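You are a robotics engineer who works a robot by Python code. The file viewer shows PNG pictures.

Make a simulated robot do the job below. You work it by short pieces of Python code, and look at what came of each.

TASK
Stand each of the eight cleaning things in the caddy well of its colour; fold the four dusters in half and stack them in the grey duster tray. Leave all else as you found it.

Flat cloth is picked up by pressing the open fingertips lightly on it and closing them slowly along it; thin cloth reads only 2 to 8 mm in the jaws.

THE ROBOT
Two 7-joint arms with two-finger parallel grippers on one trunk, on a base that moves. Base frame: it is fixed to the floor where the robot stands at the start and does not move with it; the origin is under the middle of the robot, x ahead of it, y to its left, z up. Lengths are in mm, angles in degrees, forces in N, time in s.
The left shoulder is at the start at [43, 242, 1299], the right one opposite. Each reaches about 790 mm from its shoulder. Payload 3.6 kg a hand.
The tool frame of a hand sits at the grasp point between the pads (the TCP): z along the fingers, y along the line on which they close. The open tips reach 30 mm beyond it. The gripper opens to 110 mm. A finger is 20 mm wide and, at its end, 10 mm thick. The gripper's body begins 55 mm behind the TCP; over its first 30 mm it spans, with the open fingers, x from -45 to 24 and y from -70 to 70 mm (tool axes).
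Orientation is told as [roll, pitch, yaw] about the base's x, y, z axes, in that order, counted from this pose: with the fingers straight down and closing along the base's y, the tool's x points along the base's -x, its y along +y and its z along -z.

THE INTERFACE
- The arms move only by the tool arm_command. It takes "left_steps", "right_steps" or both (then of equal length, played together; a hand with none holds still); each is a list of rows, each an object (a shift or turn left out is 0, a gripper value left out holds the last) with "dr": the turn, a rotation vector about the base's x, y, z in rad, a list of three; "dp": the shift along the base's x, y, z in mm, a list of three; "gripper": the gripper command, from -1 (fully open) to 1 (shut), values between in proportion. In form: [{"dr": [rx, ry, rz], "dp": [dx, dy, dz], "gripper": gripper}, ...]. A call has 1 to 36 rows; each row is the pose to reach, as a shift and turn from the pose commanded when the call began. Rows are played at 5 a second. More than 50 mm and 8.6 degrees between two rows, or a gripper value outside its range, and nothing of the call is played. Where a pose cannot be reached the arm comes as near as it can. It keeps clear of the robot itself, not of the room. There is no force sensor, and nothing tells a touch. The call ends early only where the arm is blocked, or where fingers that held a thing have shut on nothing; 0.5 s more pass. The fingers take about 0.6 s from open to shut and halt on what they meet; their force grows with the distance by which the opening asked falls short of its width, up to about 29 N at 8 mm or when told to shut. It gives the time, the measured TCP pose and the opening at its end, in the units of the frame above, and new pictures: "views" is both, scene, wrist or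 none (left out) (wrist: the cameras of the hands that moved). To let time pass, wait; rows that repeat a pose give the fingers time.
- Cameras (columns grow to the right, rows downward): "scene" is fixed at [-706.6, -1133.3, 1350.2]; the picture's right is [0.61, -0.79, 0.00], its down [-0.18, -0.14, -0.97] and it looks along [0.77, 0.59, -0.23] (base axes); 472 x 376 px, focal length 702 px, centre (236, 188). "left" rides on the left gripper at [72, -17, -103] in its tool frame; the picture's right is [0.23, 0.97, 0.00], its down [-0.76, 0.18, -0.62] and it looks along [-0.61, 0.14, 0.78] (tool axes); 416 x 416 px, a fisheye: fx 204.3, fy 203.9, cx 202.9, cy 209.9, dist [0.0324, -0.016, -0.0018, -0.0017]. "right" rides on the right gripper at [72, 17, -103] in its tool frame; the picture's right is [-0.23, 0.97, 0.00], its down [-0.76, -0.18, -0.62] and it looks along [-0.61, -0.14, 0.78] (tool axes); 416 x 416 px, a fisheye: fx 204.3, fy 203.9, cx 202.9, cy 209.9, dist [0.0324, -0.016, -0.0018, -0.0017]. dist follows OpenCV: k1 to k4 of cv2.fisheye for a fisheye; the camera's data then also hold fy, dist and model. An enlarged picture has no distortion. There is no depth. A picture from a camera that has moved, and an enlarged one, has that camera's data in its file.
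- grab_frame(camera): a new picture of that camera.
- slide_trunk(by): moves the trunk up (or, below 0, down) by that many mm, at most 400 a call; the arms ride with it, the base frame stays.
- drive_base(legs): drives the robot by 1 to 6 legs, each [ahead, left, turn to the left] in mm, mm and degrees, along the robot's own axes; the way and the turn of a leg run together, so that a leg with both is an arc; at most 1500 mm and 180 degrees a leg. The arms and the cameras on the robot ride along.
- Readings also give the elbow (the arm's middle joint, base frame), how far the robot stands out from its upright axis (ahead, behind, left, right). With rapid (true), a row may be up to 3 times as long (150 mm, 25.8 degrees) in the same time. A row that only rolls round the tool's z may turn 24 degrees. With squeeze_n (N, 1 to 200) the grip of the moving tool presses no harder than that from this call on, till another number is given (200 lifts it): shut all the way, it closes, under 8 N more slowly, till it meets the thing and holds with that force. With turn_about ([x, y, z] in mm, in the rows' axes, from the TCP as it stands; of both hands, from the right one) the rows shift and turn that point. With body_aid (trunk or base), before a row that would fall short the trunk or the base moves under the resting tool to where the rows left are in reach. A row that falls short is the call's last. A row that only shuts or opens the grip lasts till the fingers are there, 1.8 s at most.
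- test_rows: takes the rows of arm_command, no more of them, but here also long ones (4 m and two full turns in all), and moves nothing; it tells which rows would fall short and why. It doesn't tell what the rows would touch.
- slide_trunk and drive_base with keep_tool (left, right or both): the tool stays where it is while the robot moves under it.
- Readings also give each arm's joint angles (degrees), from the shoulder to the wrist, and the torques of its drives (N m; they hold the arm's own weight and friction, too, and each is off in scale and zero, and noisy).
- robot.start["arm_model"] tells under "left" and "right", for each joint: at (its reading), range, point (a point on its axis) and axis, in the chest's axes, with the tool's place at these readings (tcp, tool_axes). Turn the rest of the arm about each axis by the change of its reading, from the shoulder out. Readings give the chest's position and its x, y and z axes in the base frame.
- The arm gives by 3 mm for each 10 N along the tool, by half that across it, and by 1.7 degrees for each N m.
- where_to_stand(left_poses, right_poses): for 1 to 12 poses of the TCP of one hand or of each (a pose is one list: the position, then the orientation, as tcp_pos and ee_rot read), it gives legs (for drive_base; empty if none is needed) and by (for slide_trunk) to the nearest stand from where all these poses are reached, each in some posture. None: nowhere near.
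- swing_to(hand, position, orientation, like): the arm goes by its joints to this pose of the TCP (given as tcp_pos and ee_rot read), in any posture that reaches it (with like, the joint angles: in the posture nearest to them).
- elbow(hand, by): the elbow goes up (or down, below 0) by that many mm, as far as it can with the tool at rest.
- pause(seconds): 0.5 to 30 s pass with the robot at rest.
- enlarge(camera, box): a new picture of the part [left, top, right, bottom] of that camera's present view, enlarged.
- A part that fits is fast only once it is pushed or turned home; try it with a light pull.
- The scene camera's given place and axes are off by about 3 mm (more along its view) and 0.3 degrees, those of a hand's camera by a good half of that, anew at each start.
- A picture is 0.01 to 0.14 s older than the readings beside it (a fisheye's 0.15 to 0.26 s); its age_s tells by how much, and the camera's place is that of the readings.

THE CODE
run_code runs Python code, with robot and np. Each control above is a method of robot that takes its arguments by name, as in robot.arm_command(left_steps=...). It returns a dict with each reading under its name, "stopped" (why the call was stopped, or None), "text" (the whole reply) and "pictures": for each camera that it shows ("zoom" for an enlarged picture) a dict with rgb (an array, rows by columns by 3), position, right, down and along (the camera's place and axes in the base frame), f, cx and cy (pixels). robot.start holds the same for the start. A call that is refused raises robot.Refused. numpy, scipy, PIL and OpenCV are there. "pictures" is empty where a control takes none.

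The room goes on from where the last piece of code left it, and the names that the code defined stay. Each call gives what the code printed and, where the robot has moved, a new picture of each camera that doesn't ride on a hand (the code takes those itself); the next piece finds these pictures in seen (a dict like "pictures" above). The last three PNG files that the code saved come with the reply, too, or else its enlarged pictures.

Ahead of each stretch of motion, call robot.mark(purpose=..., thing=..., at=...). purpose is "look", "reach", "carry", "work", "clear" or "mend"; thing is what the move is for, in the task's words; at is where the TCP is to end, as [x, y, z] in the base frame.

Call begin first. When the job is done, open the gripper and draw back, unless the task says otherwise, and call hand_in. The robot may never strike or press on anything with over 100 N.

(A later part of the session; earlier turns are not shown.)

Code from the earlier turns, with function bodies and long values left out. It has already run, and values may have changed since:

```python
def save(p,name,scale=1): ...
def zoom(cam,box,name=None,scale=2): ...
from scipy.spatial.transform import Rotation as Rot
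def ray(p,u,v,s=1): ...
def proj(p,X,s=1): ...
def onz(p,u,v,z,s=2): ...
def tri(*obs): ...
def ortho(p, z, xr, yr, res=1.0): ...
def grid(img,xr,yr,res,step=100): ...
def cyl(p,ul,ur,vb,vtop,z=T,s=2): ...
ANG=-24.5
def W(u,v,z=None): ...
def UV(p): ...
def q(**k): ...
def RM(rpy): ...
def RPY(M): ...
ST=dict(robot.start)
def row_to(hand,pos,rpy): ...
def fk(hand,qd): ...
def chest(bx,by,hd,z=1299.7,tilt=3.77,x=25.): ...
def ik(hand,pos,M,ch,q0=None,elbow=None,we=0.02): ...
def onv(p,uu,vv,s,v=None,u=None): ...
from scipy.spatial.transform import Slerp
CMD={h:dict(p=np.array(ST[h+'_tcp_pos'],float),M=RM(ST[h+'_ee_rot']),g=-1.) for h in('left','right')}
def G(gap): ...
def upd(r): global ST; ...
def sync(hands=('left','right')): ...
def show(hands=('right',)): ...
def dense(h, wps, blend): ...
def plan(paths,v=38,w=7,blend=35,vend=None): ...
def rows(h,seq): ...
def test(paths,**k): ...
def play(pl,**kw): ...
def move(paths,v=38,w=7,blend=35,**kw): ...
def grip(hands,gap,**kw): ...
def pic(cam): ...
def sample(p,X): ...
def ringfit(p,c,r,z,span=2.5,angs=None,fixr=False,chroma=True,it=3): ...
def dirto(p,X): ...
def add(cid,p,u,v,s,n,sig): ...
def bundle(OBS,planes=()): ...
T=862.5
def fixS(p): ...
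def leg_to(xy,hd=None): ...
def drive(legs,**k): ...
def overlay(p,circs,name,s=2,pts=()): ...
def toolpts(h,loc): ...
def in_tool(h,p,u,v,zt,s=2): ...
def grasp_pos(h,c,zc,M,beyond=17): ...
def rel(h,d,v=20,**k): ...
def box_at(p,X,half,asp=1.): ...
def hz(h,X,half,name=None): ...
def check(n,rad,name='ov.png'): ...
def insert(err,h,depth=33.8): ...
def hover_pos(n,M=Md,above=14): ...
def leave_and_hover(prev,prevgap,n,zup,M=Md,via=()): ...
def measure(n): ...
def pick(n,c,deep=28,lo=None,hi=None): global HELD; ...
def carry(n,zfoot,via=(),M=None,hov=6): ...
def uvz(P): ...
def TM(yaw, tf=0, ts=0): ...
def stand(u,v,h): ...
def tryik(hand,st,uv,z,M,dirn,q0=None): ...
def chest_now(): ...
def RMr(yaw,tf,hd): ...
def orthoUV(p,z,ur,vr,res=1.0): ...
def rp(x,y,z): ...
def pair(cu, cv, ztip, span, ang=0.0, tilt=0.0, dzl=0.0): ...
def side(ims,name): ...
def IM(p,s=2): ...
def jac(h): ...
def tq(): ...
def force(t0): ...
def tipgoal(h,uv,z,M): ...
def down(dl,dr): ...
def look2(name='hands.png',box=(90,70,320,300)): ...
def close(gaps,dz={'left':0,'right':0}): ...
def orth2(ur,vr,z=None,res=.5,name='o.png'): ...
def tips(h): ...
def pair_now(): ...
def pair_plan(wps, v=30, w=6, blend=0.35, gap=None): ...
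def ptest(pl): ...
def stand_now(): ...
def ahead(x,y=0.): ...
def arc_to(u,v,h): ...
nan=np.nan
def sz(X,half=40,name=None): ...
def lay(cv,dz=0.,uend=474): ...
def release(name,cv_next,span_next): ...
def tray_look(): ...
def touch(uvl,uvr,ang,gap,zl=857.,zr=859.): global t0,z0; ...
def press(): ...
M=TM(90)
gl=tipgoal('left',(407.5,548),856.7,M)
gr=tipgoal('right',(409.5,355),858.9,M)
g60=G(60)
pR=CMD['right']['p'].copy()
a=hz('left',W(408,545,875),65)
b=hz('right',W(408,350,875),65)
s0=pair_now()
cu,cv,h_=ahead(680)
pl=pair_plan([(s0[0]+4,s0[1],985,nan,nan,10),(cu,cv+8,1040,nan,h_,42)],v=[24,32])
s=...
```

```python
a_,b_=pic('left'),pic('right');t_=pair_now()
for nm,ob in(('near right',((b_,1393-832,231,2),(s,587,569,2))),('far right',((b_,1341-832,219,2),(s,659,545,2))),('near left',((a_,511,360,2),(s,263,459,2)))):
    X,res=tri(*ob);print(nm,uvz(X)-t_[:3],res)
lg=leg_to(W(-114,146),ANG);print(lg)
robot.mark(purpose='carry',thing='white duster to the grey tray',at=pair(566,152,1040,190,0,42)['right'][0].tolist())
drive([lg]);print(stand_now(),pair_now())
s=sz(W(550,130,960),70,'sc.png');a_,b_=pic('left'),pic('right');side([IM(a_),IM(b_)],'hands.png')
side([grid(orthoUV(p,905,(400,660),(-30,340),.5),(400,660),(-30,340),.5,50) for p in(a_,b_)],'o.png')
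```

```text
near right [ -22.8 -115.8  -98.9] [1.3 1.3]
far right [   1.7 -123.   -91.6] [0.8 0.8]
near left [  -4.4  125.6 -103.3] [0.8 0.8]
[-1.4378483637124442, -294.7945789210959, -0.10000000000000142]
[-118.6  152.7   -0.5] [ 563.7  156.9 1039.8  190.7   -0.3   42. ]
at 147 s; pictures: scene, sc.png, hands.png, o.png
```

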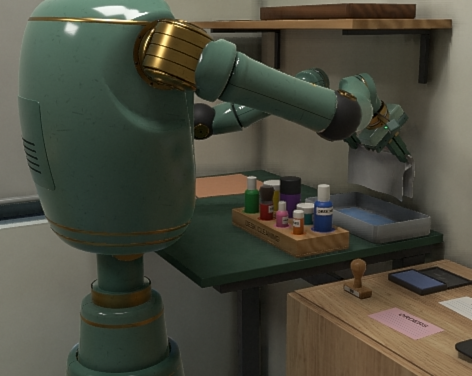

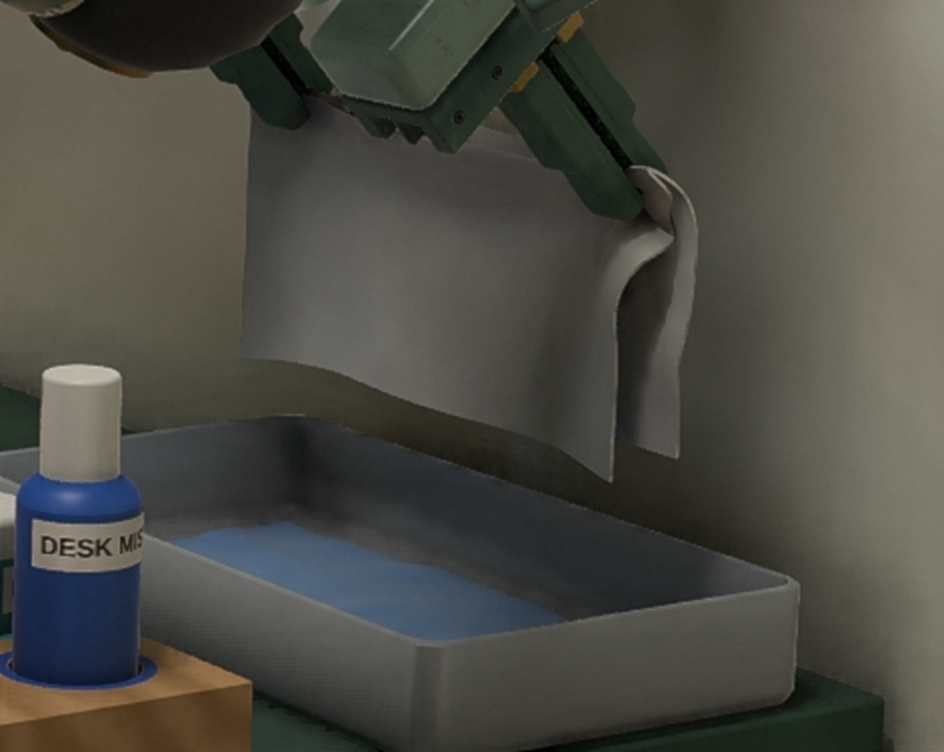

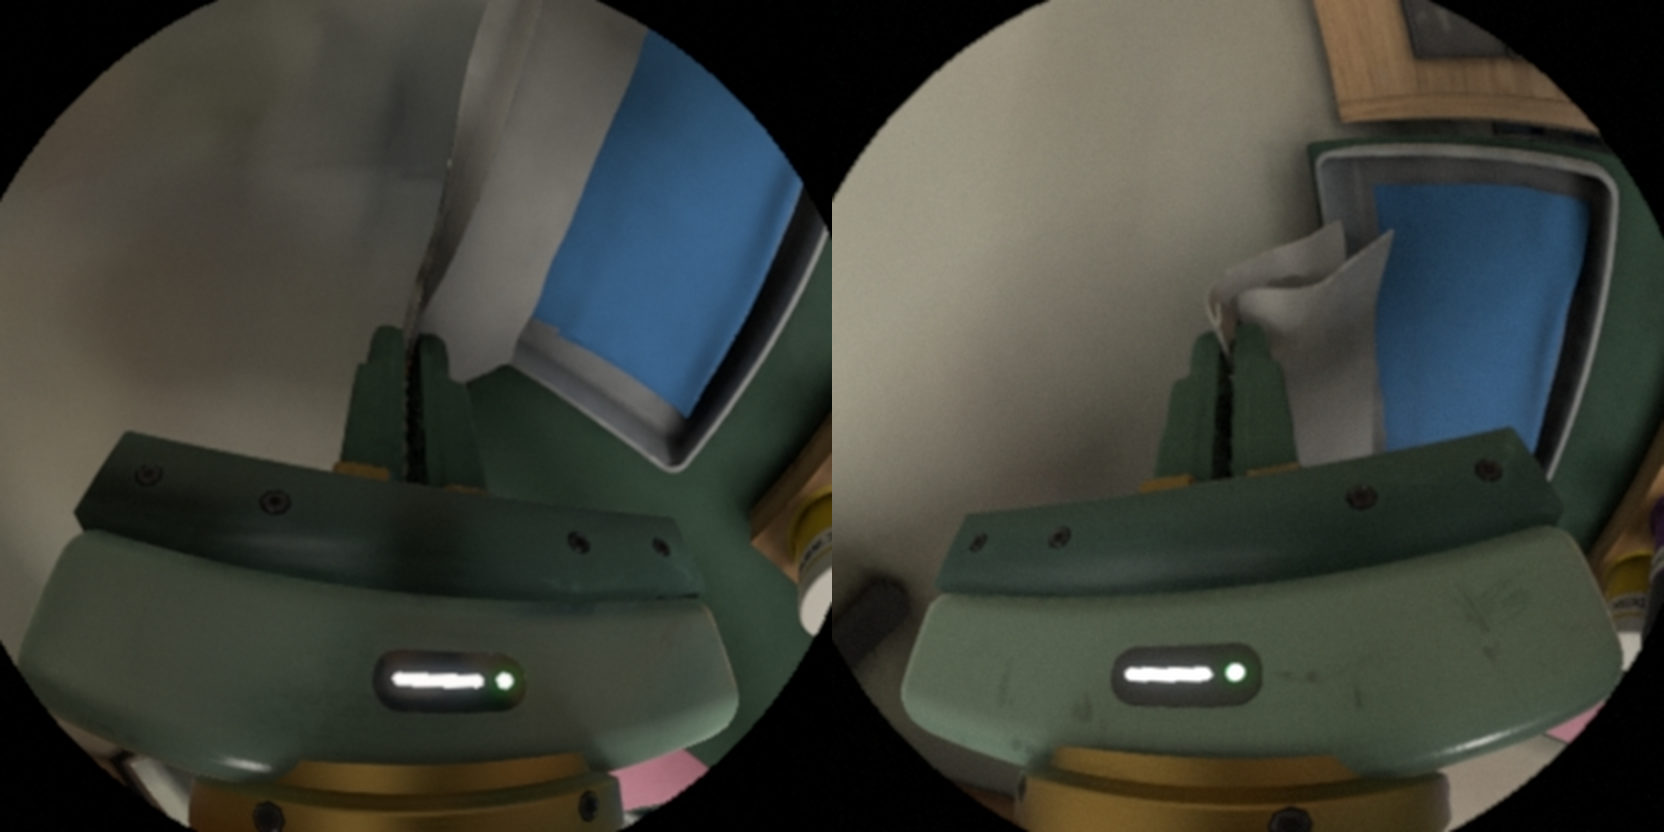

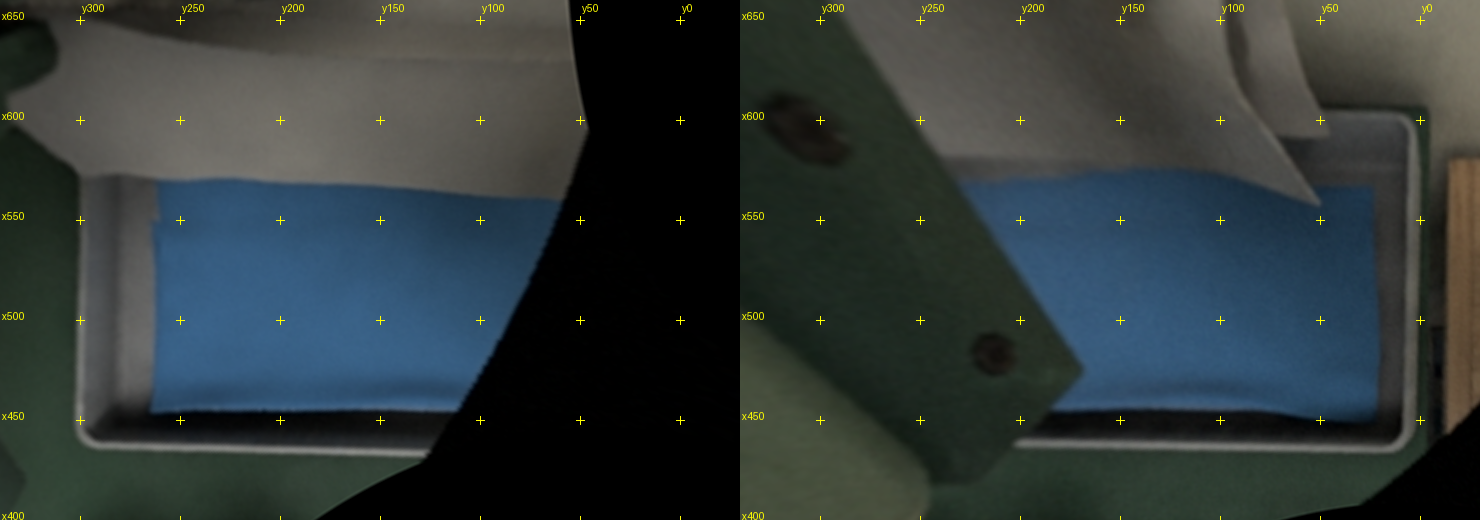

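```python
Bs=fixS(zoom('scene',[400,55,450,95]));Br=zoom('right',[5,270,75,340]);Bl=zoom('left',[40,345,110,415])
side([IM(Bs,1.5),IM(Br,1.5),IM(Bl,1.5)],'b.png')
```

```text
at 147 s; pictures: b.png
```

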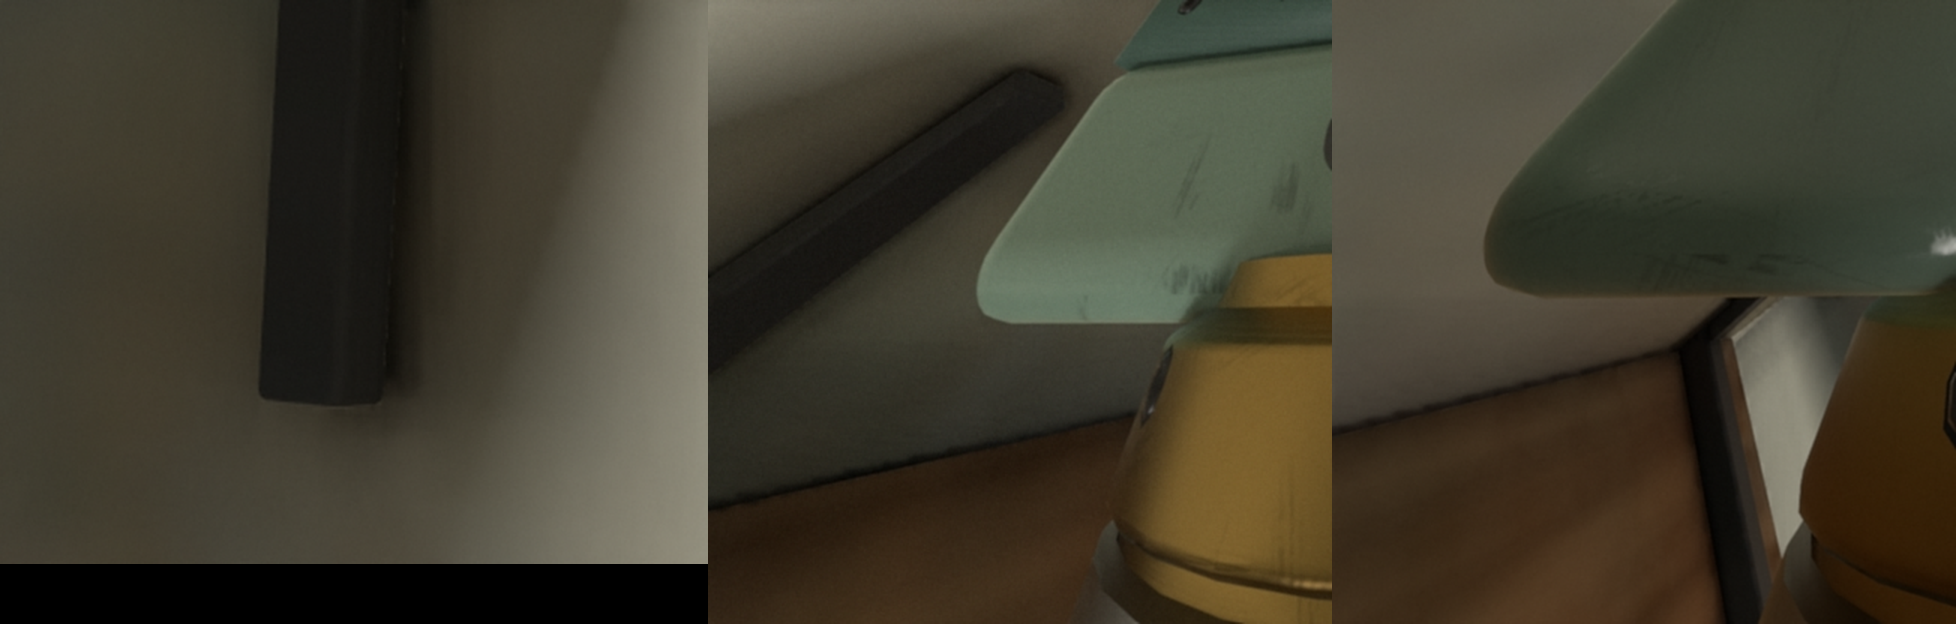

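```python
for nm,ob in(('back right',((Bs,381,403,1.5),(Br,1022-708,67,1.5))),('front left',((Bs,260,398,1.5),(Br,1063-708,108,1.5)))):
    X,res=tri(*ob);print(nm,uvz(X),res)
a=[(627,146,1030,nan,2.5,49),(627,146,975,nan,2.5,52)]
b=[(600,146,974,nan,1,47),(568,146,964,nan,0,42),(543,146,936,nan,0,37),(528,146,895,nan,0,32),(490,146,888,nan,0,22),(478,146,894,nan,0,18)]
ptest(pair_plan(a+b,v=[25,20,16,16,16,16,14,10]))
```

```text
back right [ 637.    82.8 1210. ] [1.4 1.4]
front left [ 625.7  100.4 1210.4] [1. 1.]
test 19 every row is in reach
at 147 s; pictures: scene
```

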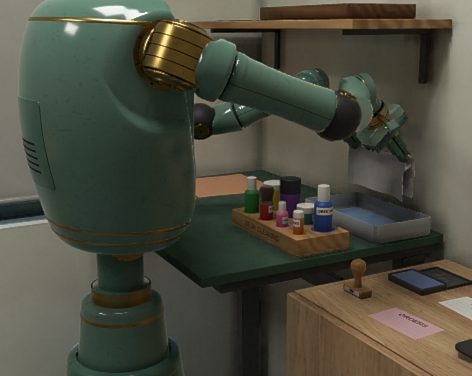

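```python
a=[(621,146,1028,nan,2,53),(622,146,978,nan,2,56)]
b=[(600,146,975,nan,1,50),(568,146,964,nan,0,43),(543,146,936,nan,0,37),(528,146,896,nan,0,32),(492,146,889,nan,0,23),(479,146,894,nan,0,18)]
pl=pair_plan(a+b[:2],v=[25,18,16,16])
if ptest(pl):
    robot.mark(purpose='carry',thing='lay the folded white duster on the blue one in the grey tray',at=pair(479,146,894,191,0,18)['right'][0].tolist())
    play(pl);show(('left','right'))
    s=sz(W(570,80,920),50,'sc.png');side([IM(pic('left')),IM(pic('right'))],'hands.png')
```

```text
test 10 every row is in reach
left tcp [891.9, -282.7, 986.0] uv [547.7 240. ] rot [-43.1, -0.1, 65.7] gap 3.6 | cmd [ 892.3 -281.4  985.9] | q [50.1, 1.7, -37.9, 62.2, 24.4, -75.6, 148.0] elbow [ 167.7  384.  1101.1]
right tcp [812.7, -455.9, 985.9] uv [547.4  49.6] rot [-43.1, -0.1, 65.6] gap 3.4 | cmd [ 813.2 -455.   985.9] | q [64.0, 13.3, -70.0, 62.9, 43.5, -68.7, -15.7] elbow [ 195.8 -136.  1155. ]
t 149.9 stopped None chest [271.1, -94.8, 1300.6] base [249.6, -85.5, -25.0] [-118.6  153.1] out [700.0, 310.0, 310.0, 360.0]
at 150 s; pictures: scene, sc.png, hands.png
```

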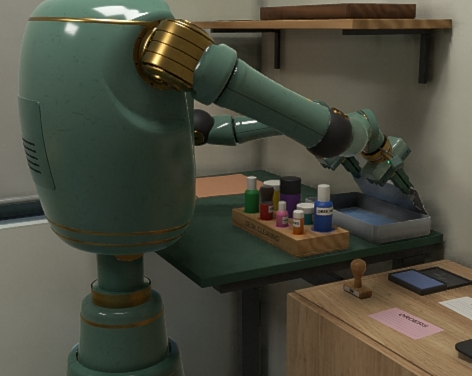

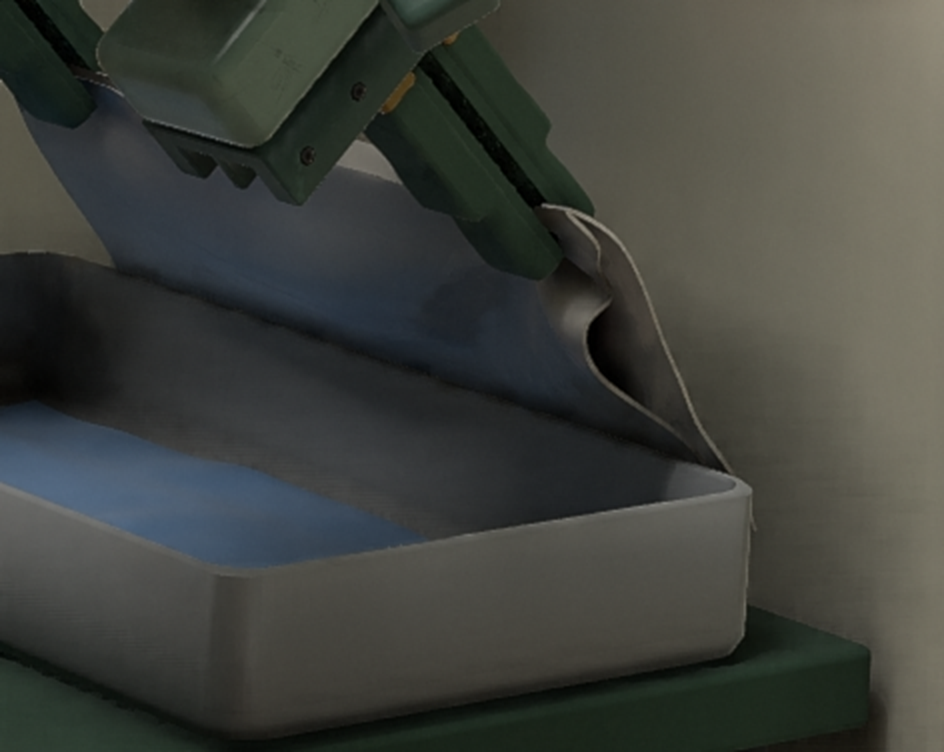

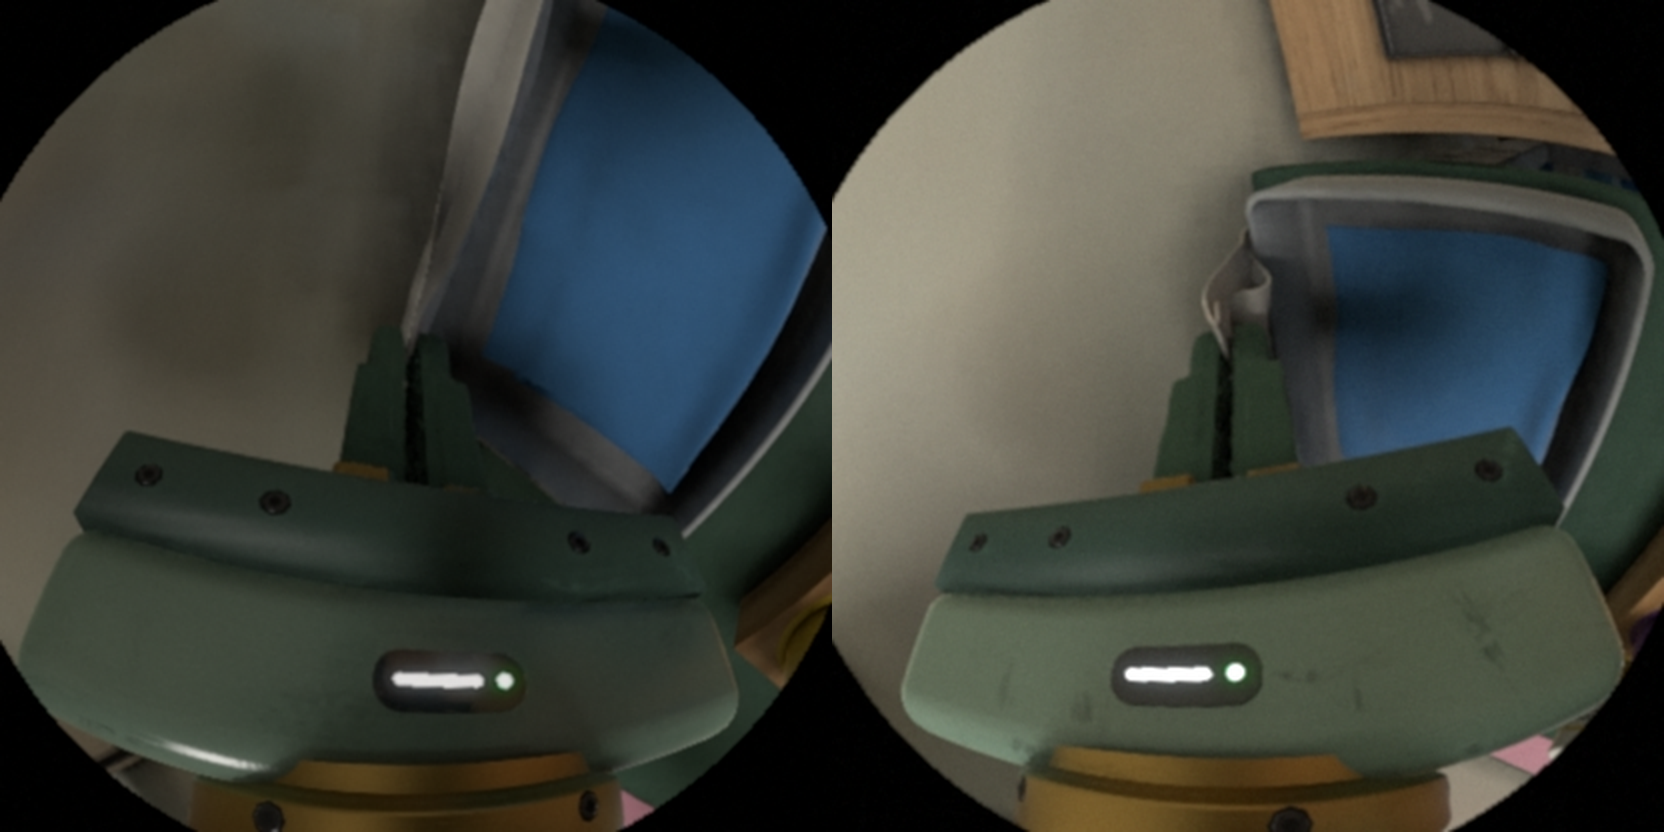

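```python
b2=[(543,146,936,nan,0,37),(530,146,897,nan,0,32),(496,146,889,nan,0,24),(481,146,891,nan,0,20)]
play(pair_plan(b2,v=[16,16,14,10]));show(('left','right'));tray_look()
```

```text
left tcp [822.5, -250.9, 919.8] uv [471.3 240.2] rot [-20.0, 0.0, 65.4] gap 3.6 | cmd [ 822.4 -249.6  919.2] | q [44.7, -1.0, -31.7, 62.9, 39.9, -98.0, 149.0] elbow [ 149.   372.3 1079.9]
right tcp [743.3, -424.1, 920.1] uv [471.1  49.7] rot [-20.1, 0.2, 65.7] gap 3.4 | cmd [ 743.4 -423.1  919.2] | q [60.4, 13.3, -69.3, 63.6, 65.6, -85.2, -17.3] elbow [ 185.9 -136.2 1137.9]
t 152.4 stopped None chest [271.2, -94.8, 1300.4] base [249.6, -85.5, -25.0] [-118.6  153.1] out [630.0, 310.0, 300.0, 360.0]
at 152 s; pictures: scene, sc.png, hands.png, o.png
```

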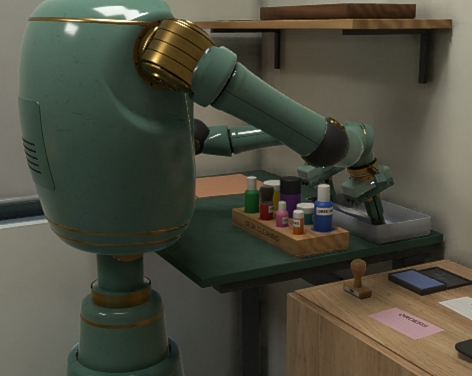

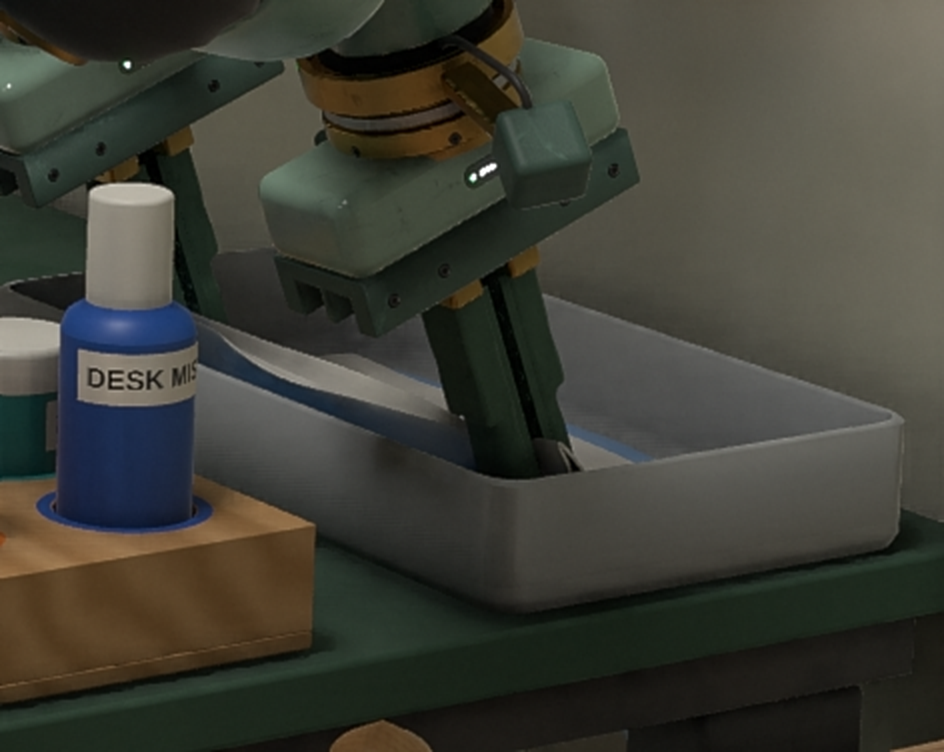

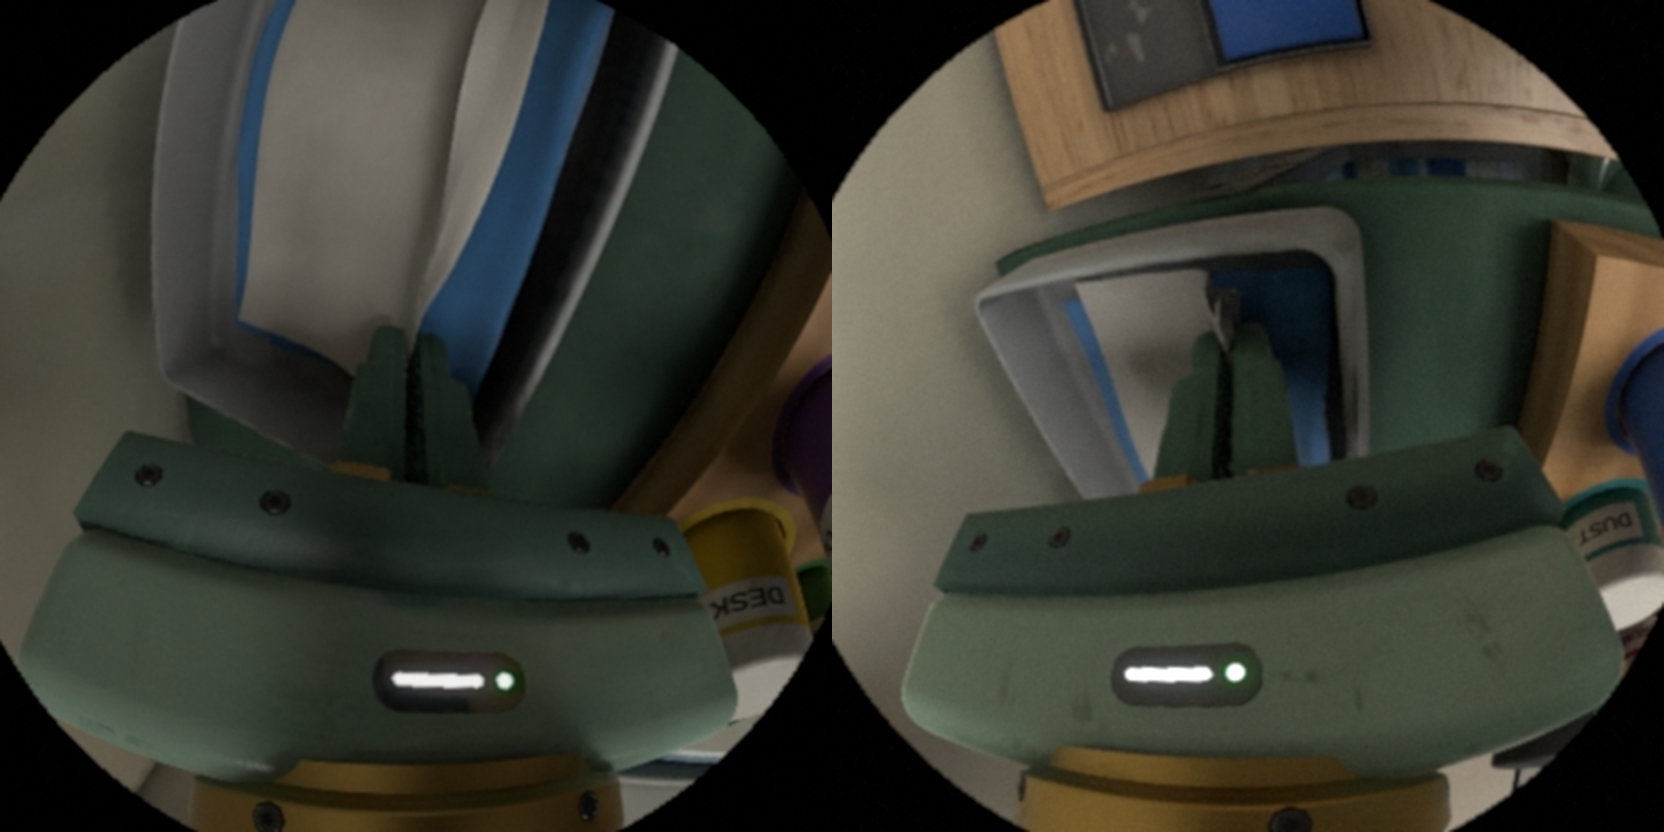

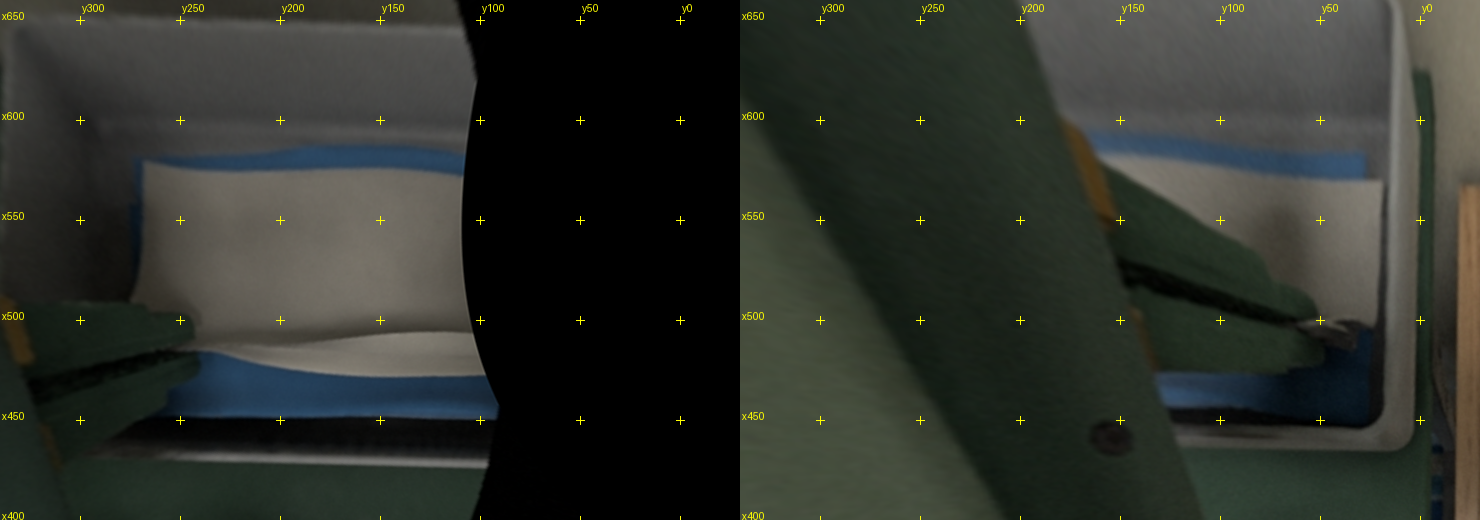

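```python
def release(name,cv_next,span_next,ztop=985,gap=60):
    s0=pair_now()
    robot.mark(purpose='clear',thing=name,at=pair(478,cv_next,ztop,span_next,0,20)['right'][0].tolist())
    grip(['left','right'],16)
    pl=pair_plan([(s0[0]-5,s0[1],s0[2]+30,nan,0,20,17),(478,cv_next,ztop,span_next,0,20,gap)],v=[14,26])
    play(pl);show(('left','right'))
release('white duster',170,192);tray_look()
```

```text
left tcp [829.0, -227.1, 1013.5] uv [467.4 264.5] rot [-20.1, 0.2, 65.4] gap 59.4 | cmd [ 829.9 -225.9 1013.2] | q [45.9, -1.1, -22.8, 77.5, 49.4, -121.8, 155.1] elbow [ 155.7  375.1 1087.8]
right tcp [750.2, -401.6, 1013.9] uv [468.   73.1] rot [-20.2, 0.1, 65.7] gap 60.3 | cmd [ 750.3 -400.6 1013.2] | q [66.9, 13.3, -66.2, 72.8, 75.8, -101.8, -7.2] elbow [ 203.8 -136.5 1171.1]
t 159.4 stopped None chest [270.8, -94.8, 1301.5] base [249.6, -85.5, -25.0] [-118.6  153.1] out [640.0, 310.0, 300.0, 360.0]
at 159 s; pictures: scene, sc.png, hands.png, o.png
```

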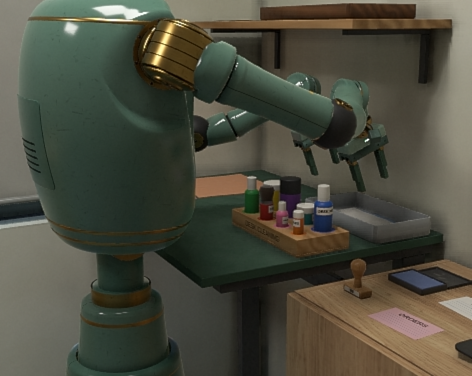

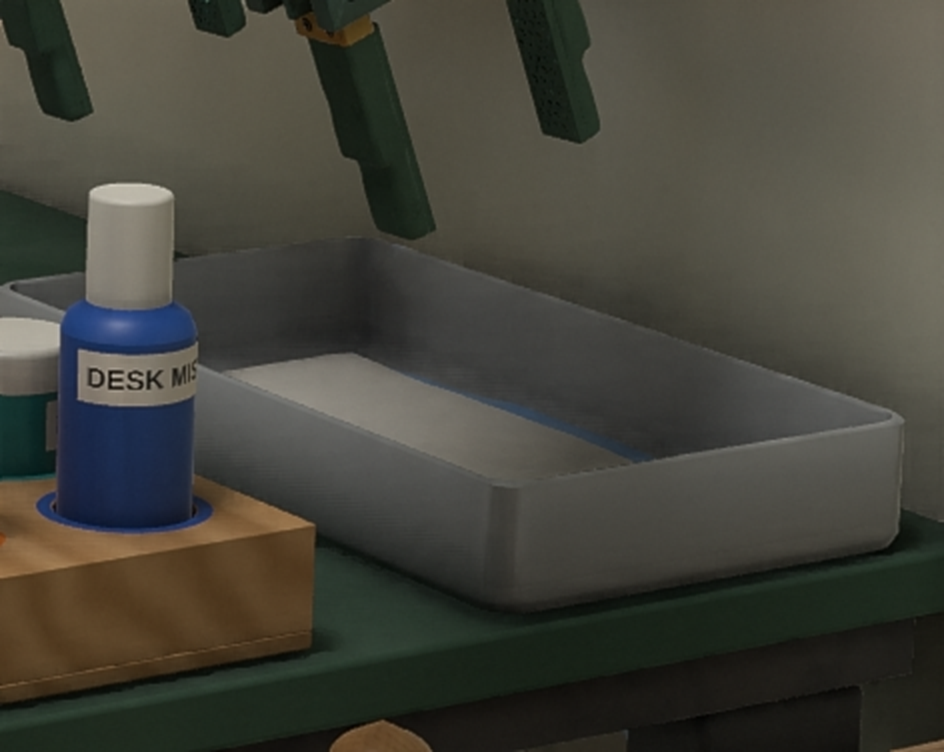

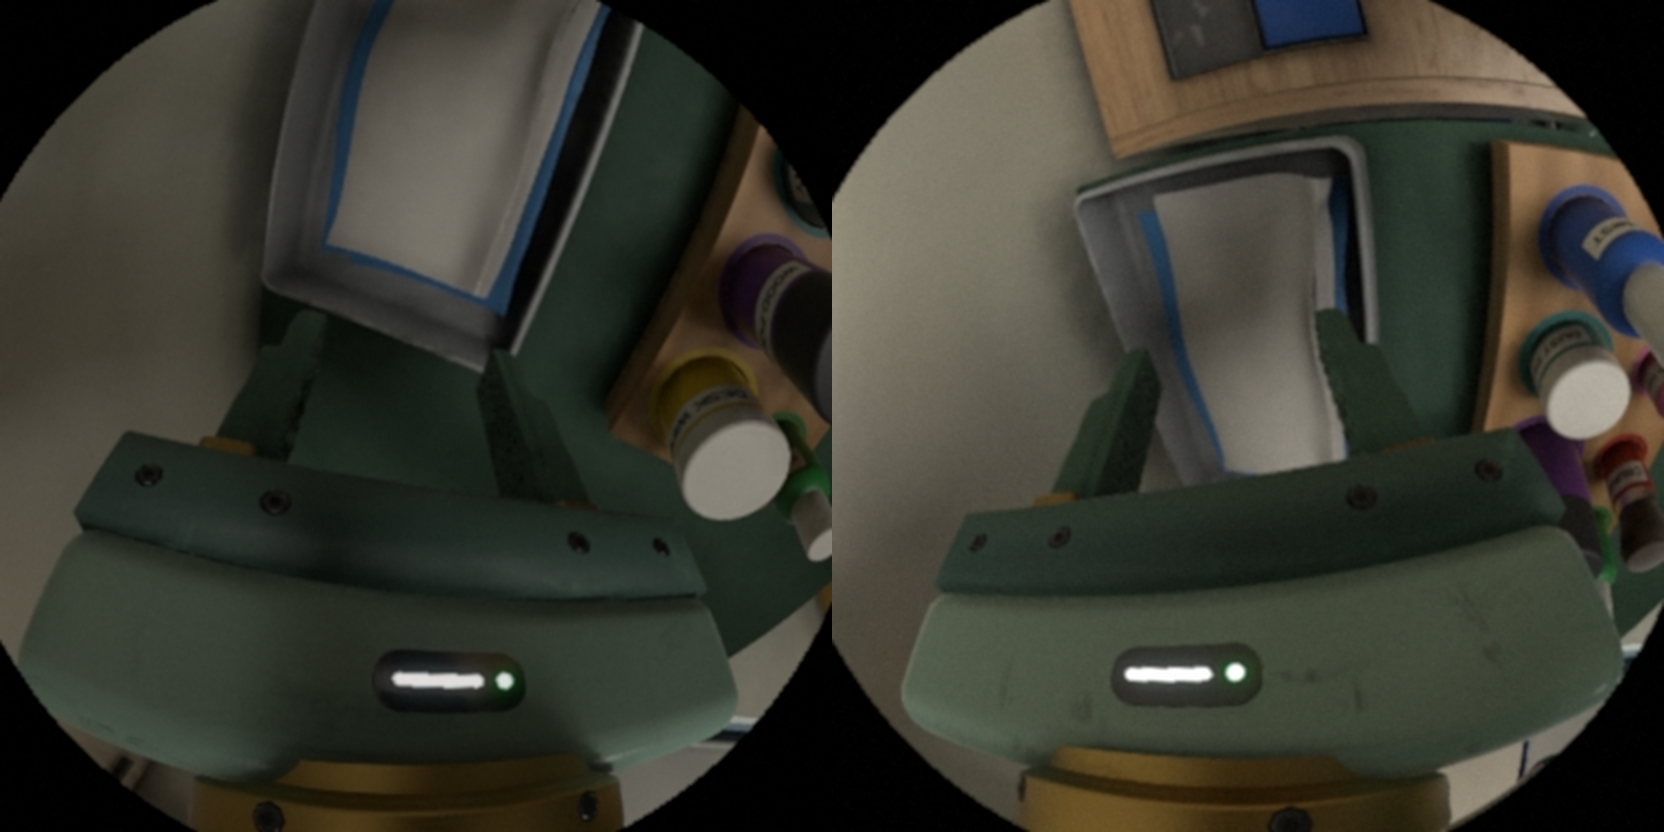

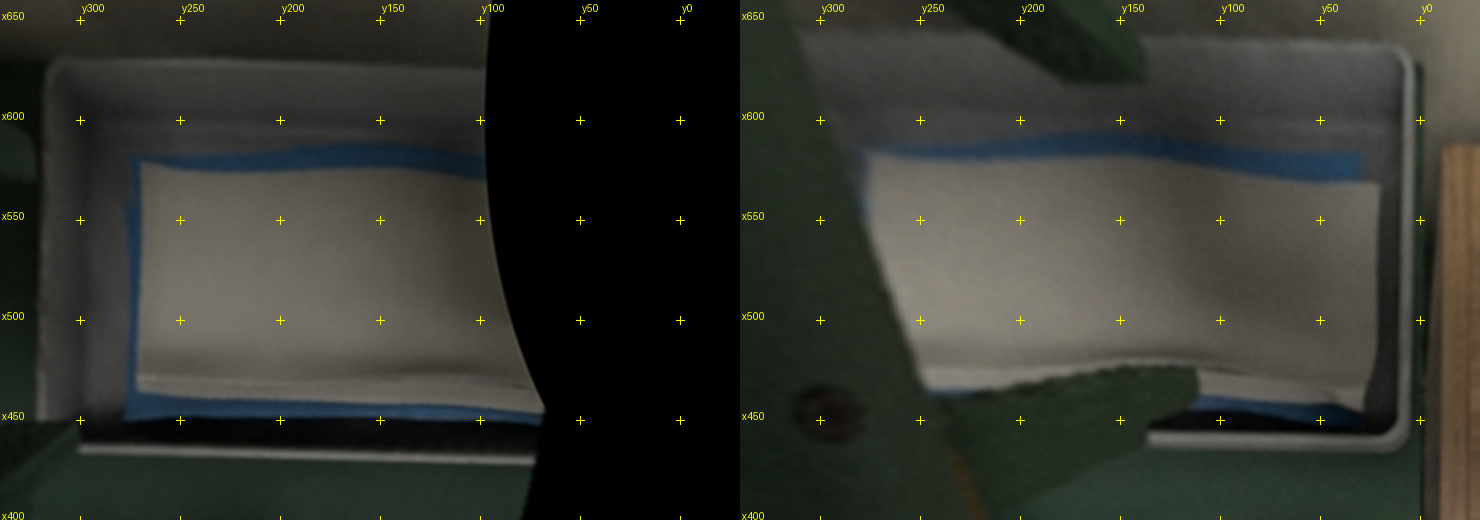

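```python
a=hz('left',W(470,255,872),45);b=hz('right',W(470,35,872),45);side([IM(a),IM(b)],'hands.png')
```

```text
at 159 s; pictures: hands.png
```

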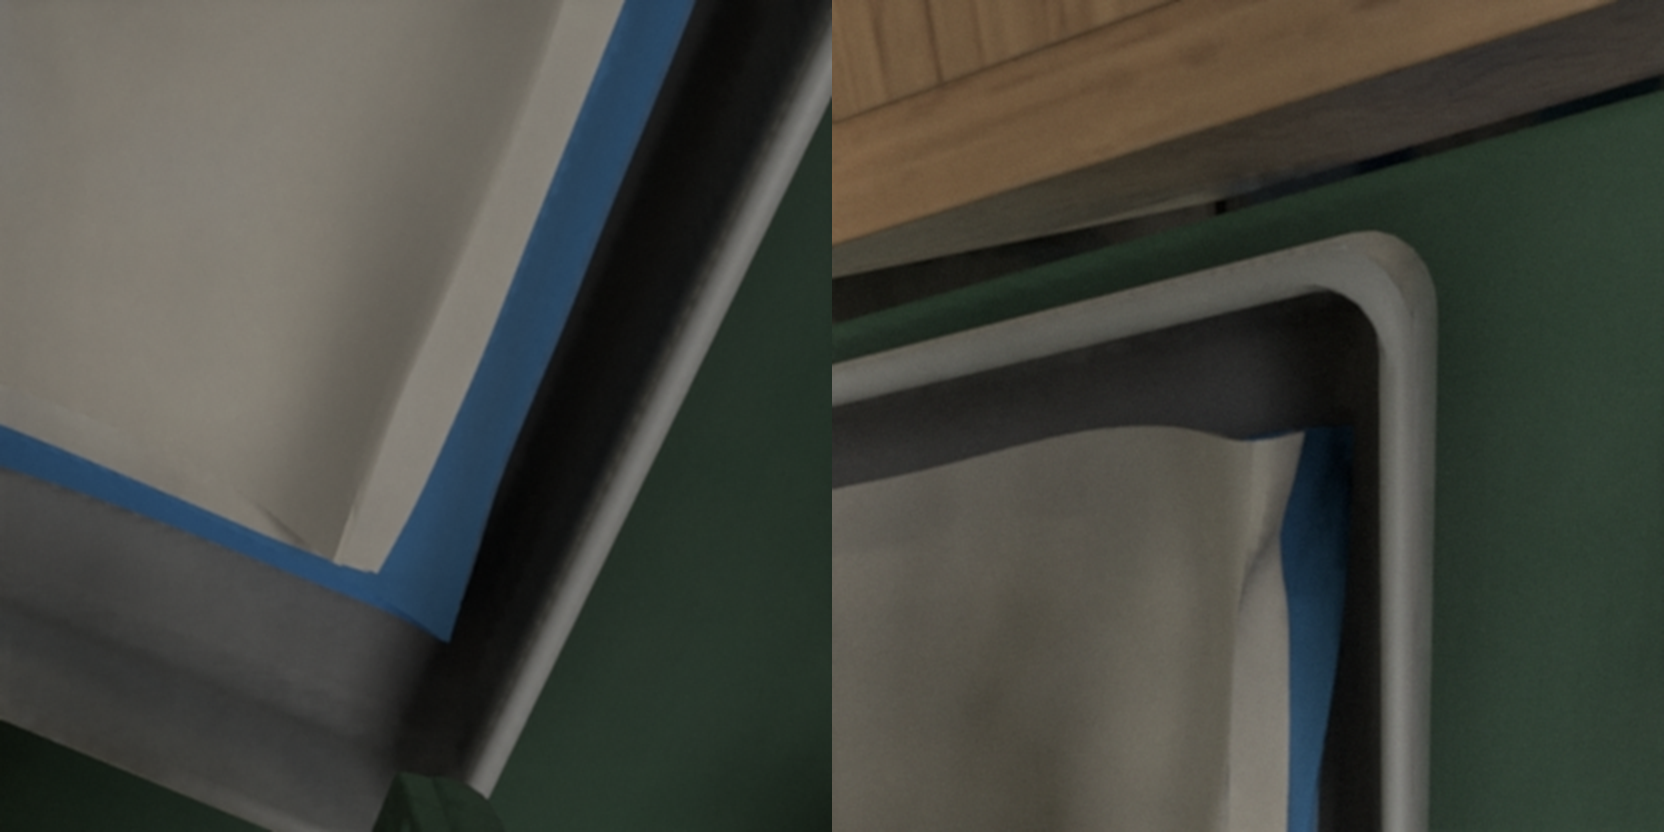

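```python
def sim(st,P,h,q0,n=6):
    ch=stand(*st);qq=np.array(q0,float);c,Rc=ch;p,Rr,_=fk(h,qq);p0=Rc@p+c;M0=Rc@Rr;sl=Slerp([0,1],Rot.from_matrix([M0,P[h][1]]))
    for a in np.linspace(0,1,n+1)[1:]:
        qq,err,pts=ik(h,p0+(P[h][0]-p0)*a,sl(a).as_matrix(),ch,qq)
    return qq,err,pts
for st,cu_,cv_ in(((-265,450,20),140,722),((-280,430,24),140,722),((-112,505,15),404,722),((-112,520,13),404,722)):
    for h in('left','right'):
        qq,err,pts=sim(st,pair(cu_,cv_,860,190),h,ST[h+'_joint angles']);print(st,h,qq.round(),round(err,1),'sh',uvz(pts[1]).round(),'elbow',uvz(pts[3]).round(),'d',np.linalg.norm(pts[1]-pts[5]).round())
```

```text
(-265, 450, 20) left [  35.    9.  -20.   75.   64. -127.  132.] 0.0 sh [-306.  693. 1299.] elbow [-147.  794. 1048.] d 512.0
(-265, 450, 20) right [  54.    1.  -73.   69.   82. -108.   27.] 0.0 sh [-141.  238. 1299.] elbow [  82.  345. 1105.] d 527.0
(-280, 430, 24) left [  43.    6.  -24.   61.   60. -119.  124.] 0.0 sh [-338.  669. 1299.] elbow [-147.  778. 1075.] d 546.0
(-280, 430, 24) right [  55.    2.  -71.   66.   82. -107.   26.] 0.0 sh [-141.  227. 1299.] elbow [  80.  346. 1110.] d 535.0
(-112, 505, 15) left [  54.    1.  -26.   41.   54. -107.  124.] 0.0 sh [-132.  750. 1299.] elbow [ 117.  810. 1118.] d 582.0
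(-112, 505, 15) right [ 61.  -4. -67.  44.  80. -98.  -1.] 0.0 sh [  -7.  283. 1299.] elbow [ 238.  397. 1140.] d 578.0
(-112, 520, 13) left [  50.    2.  -24.   47.   55. -111.  129.] 0.0 sh [-123.  766. 1299.] elbow [ 116.  822. 1104.] d 573.0
(-112, 520, 13) right [ 61.  -4. -67.  45.  80. -98.  -2.] 0.0 sh [ -14.  295. 1299.] elbow [ 233.  401. 1139.] d 577.0
at 159 s; pictures: none, as the robot has not moved
```

```python
lg=arc_to(-280,415,25);print(lg)
robot.mark(purpose='reach',thing='pink duster',at=pair(140,722,860,190)['right'][0].tolist())
drive([lg]);print(stand_now(),pair_now())
for h in('left','right'):
    qq,err,pts=sim(stand_now(),pair(140,720,860,188),h,ST[h+'_joint angles']);print(h,qq.round(),round(err,1),'elbow',uvz(pts[3]).round(),'d',np.linalg.norm(pts[1]-pts[5]).round())
a_,b_=pic('left'),pic('right');side([IM(a_),IM(b_)],'hands.png')
ur=(-30,600);vr=(560,920)
side([grid(orthoUV(p,T,ur,vr,.7),ur,vr,.7,50) for p in(a_,b_)],'o.png')
```

```text
[-103.03468933596947, 292.5820571596229, 25.5]
[-281.3  420.    25.7] [247.2 697.  985.5 192.4  26.2  20.2]
left [  46.    5.  -26.   57.   59. -116.  122.] 0.0 elbow [-146.  768. 1085.] d 556.0
right [  55.    2.  -70.   65.   82. -106.   27.] 0.0 elbow [  83.  344. 1111.] d 536.0
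at 162 s; pictures: scene, hands.png, o.png
```

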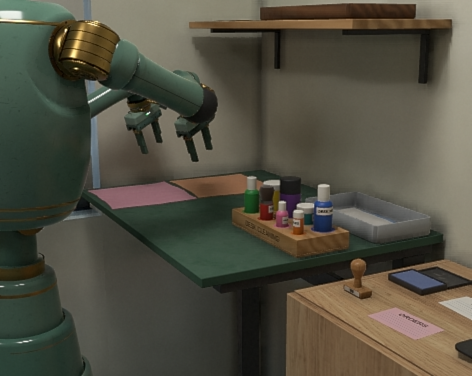

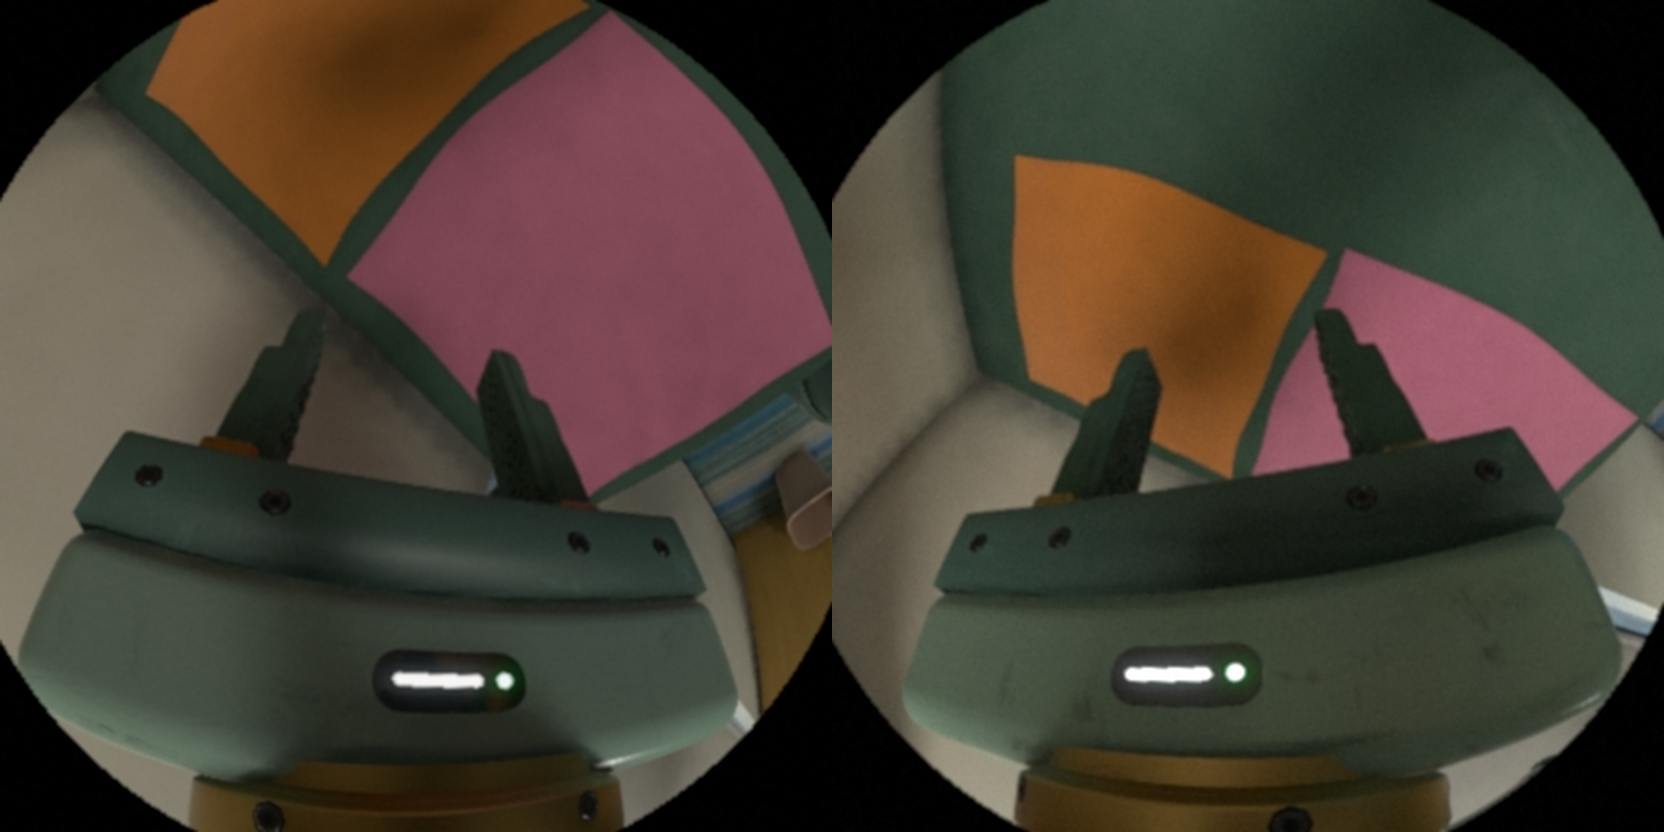

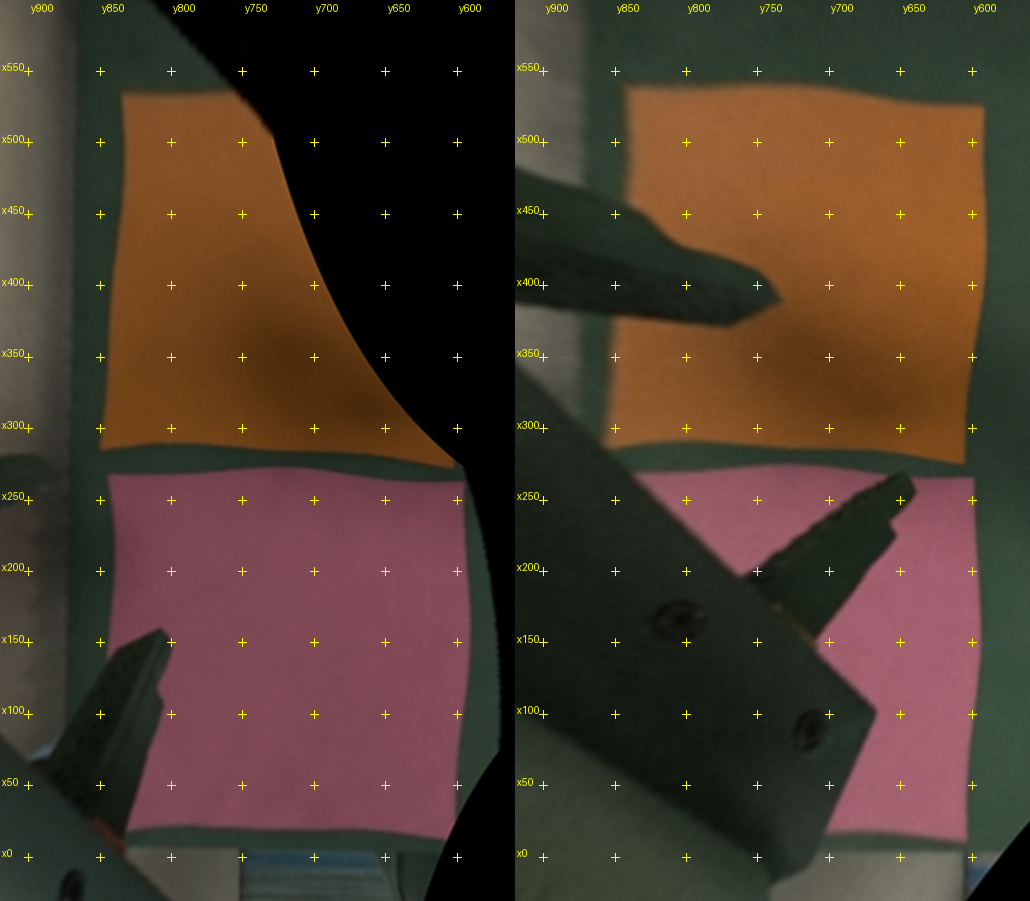

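```python
pl=pair_plan([(150,712,935,190,2,3),(141,717,903,190,-1.3,0,60)],v=[30,20])
if ptest(pl):
    play(pl);show(('left','right'))
    a_,b_=orth2((-30,320),(550,920),z=T+.5);s=sz(W(140,720,900),50,'sc.png')
```

```text
test 9 every row is in reach
left tcp [761.0, 405.9, 933.6] uv [143.  812.3] rot [0.1, 0.1, 64.0] gap 59.4 | cmd [761.  405.5 933. ] | q [46.9, 3.2, -21.6, 62.0, 62.9, -127.7, 126.1] elbow [-140.2  763.5 1092. ]
right tcp [677.6, 235.2, 933.1] uv [137.9 622.4] rot [0.0, 0.0, 64.1] gap 60.3 | cmd [678.3 234.4 933. ] | q [58.4, 4.8, -70.2, 72.6, 89.0, -113.4, 34.9] elbow [  96.8  335.4 1128.1]
t 164.2 stopped None chest [235.1, 225.9, 1301.3] base [212.3, 224.5, 1.2] [-281.1  419.7] out [620.0, 310.0, 310.0, 310.0]
at 164 s; pictures: scene, o.png, sc.png
```

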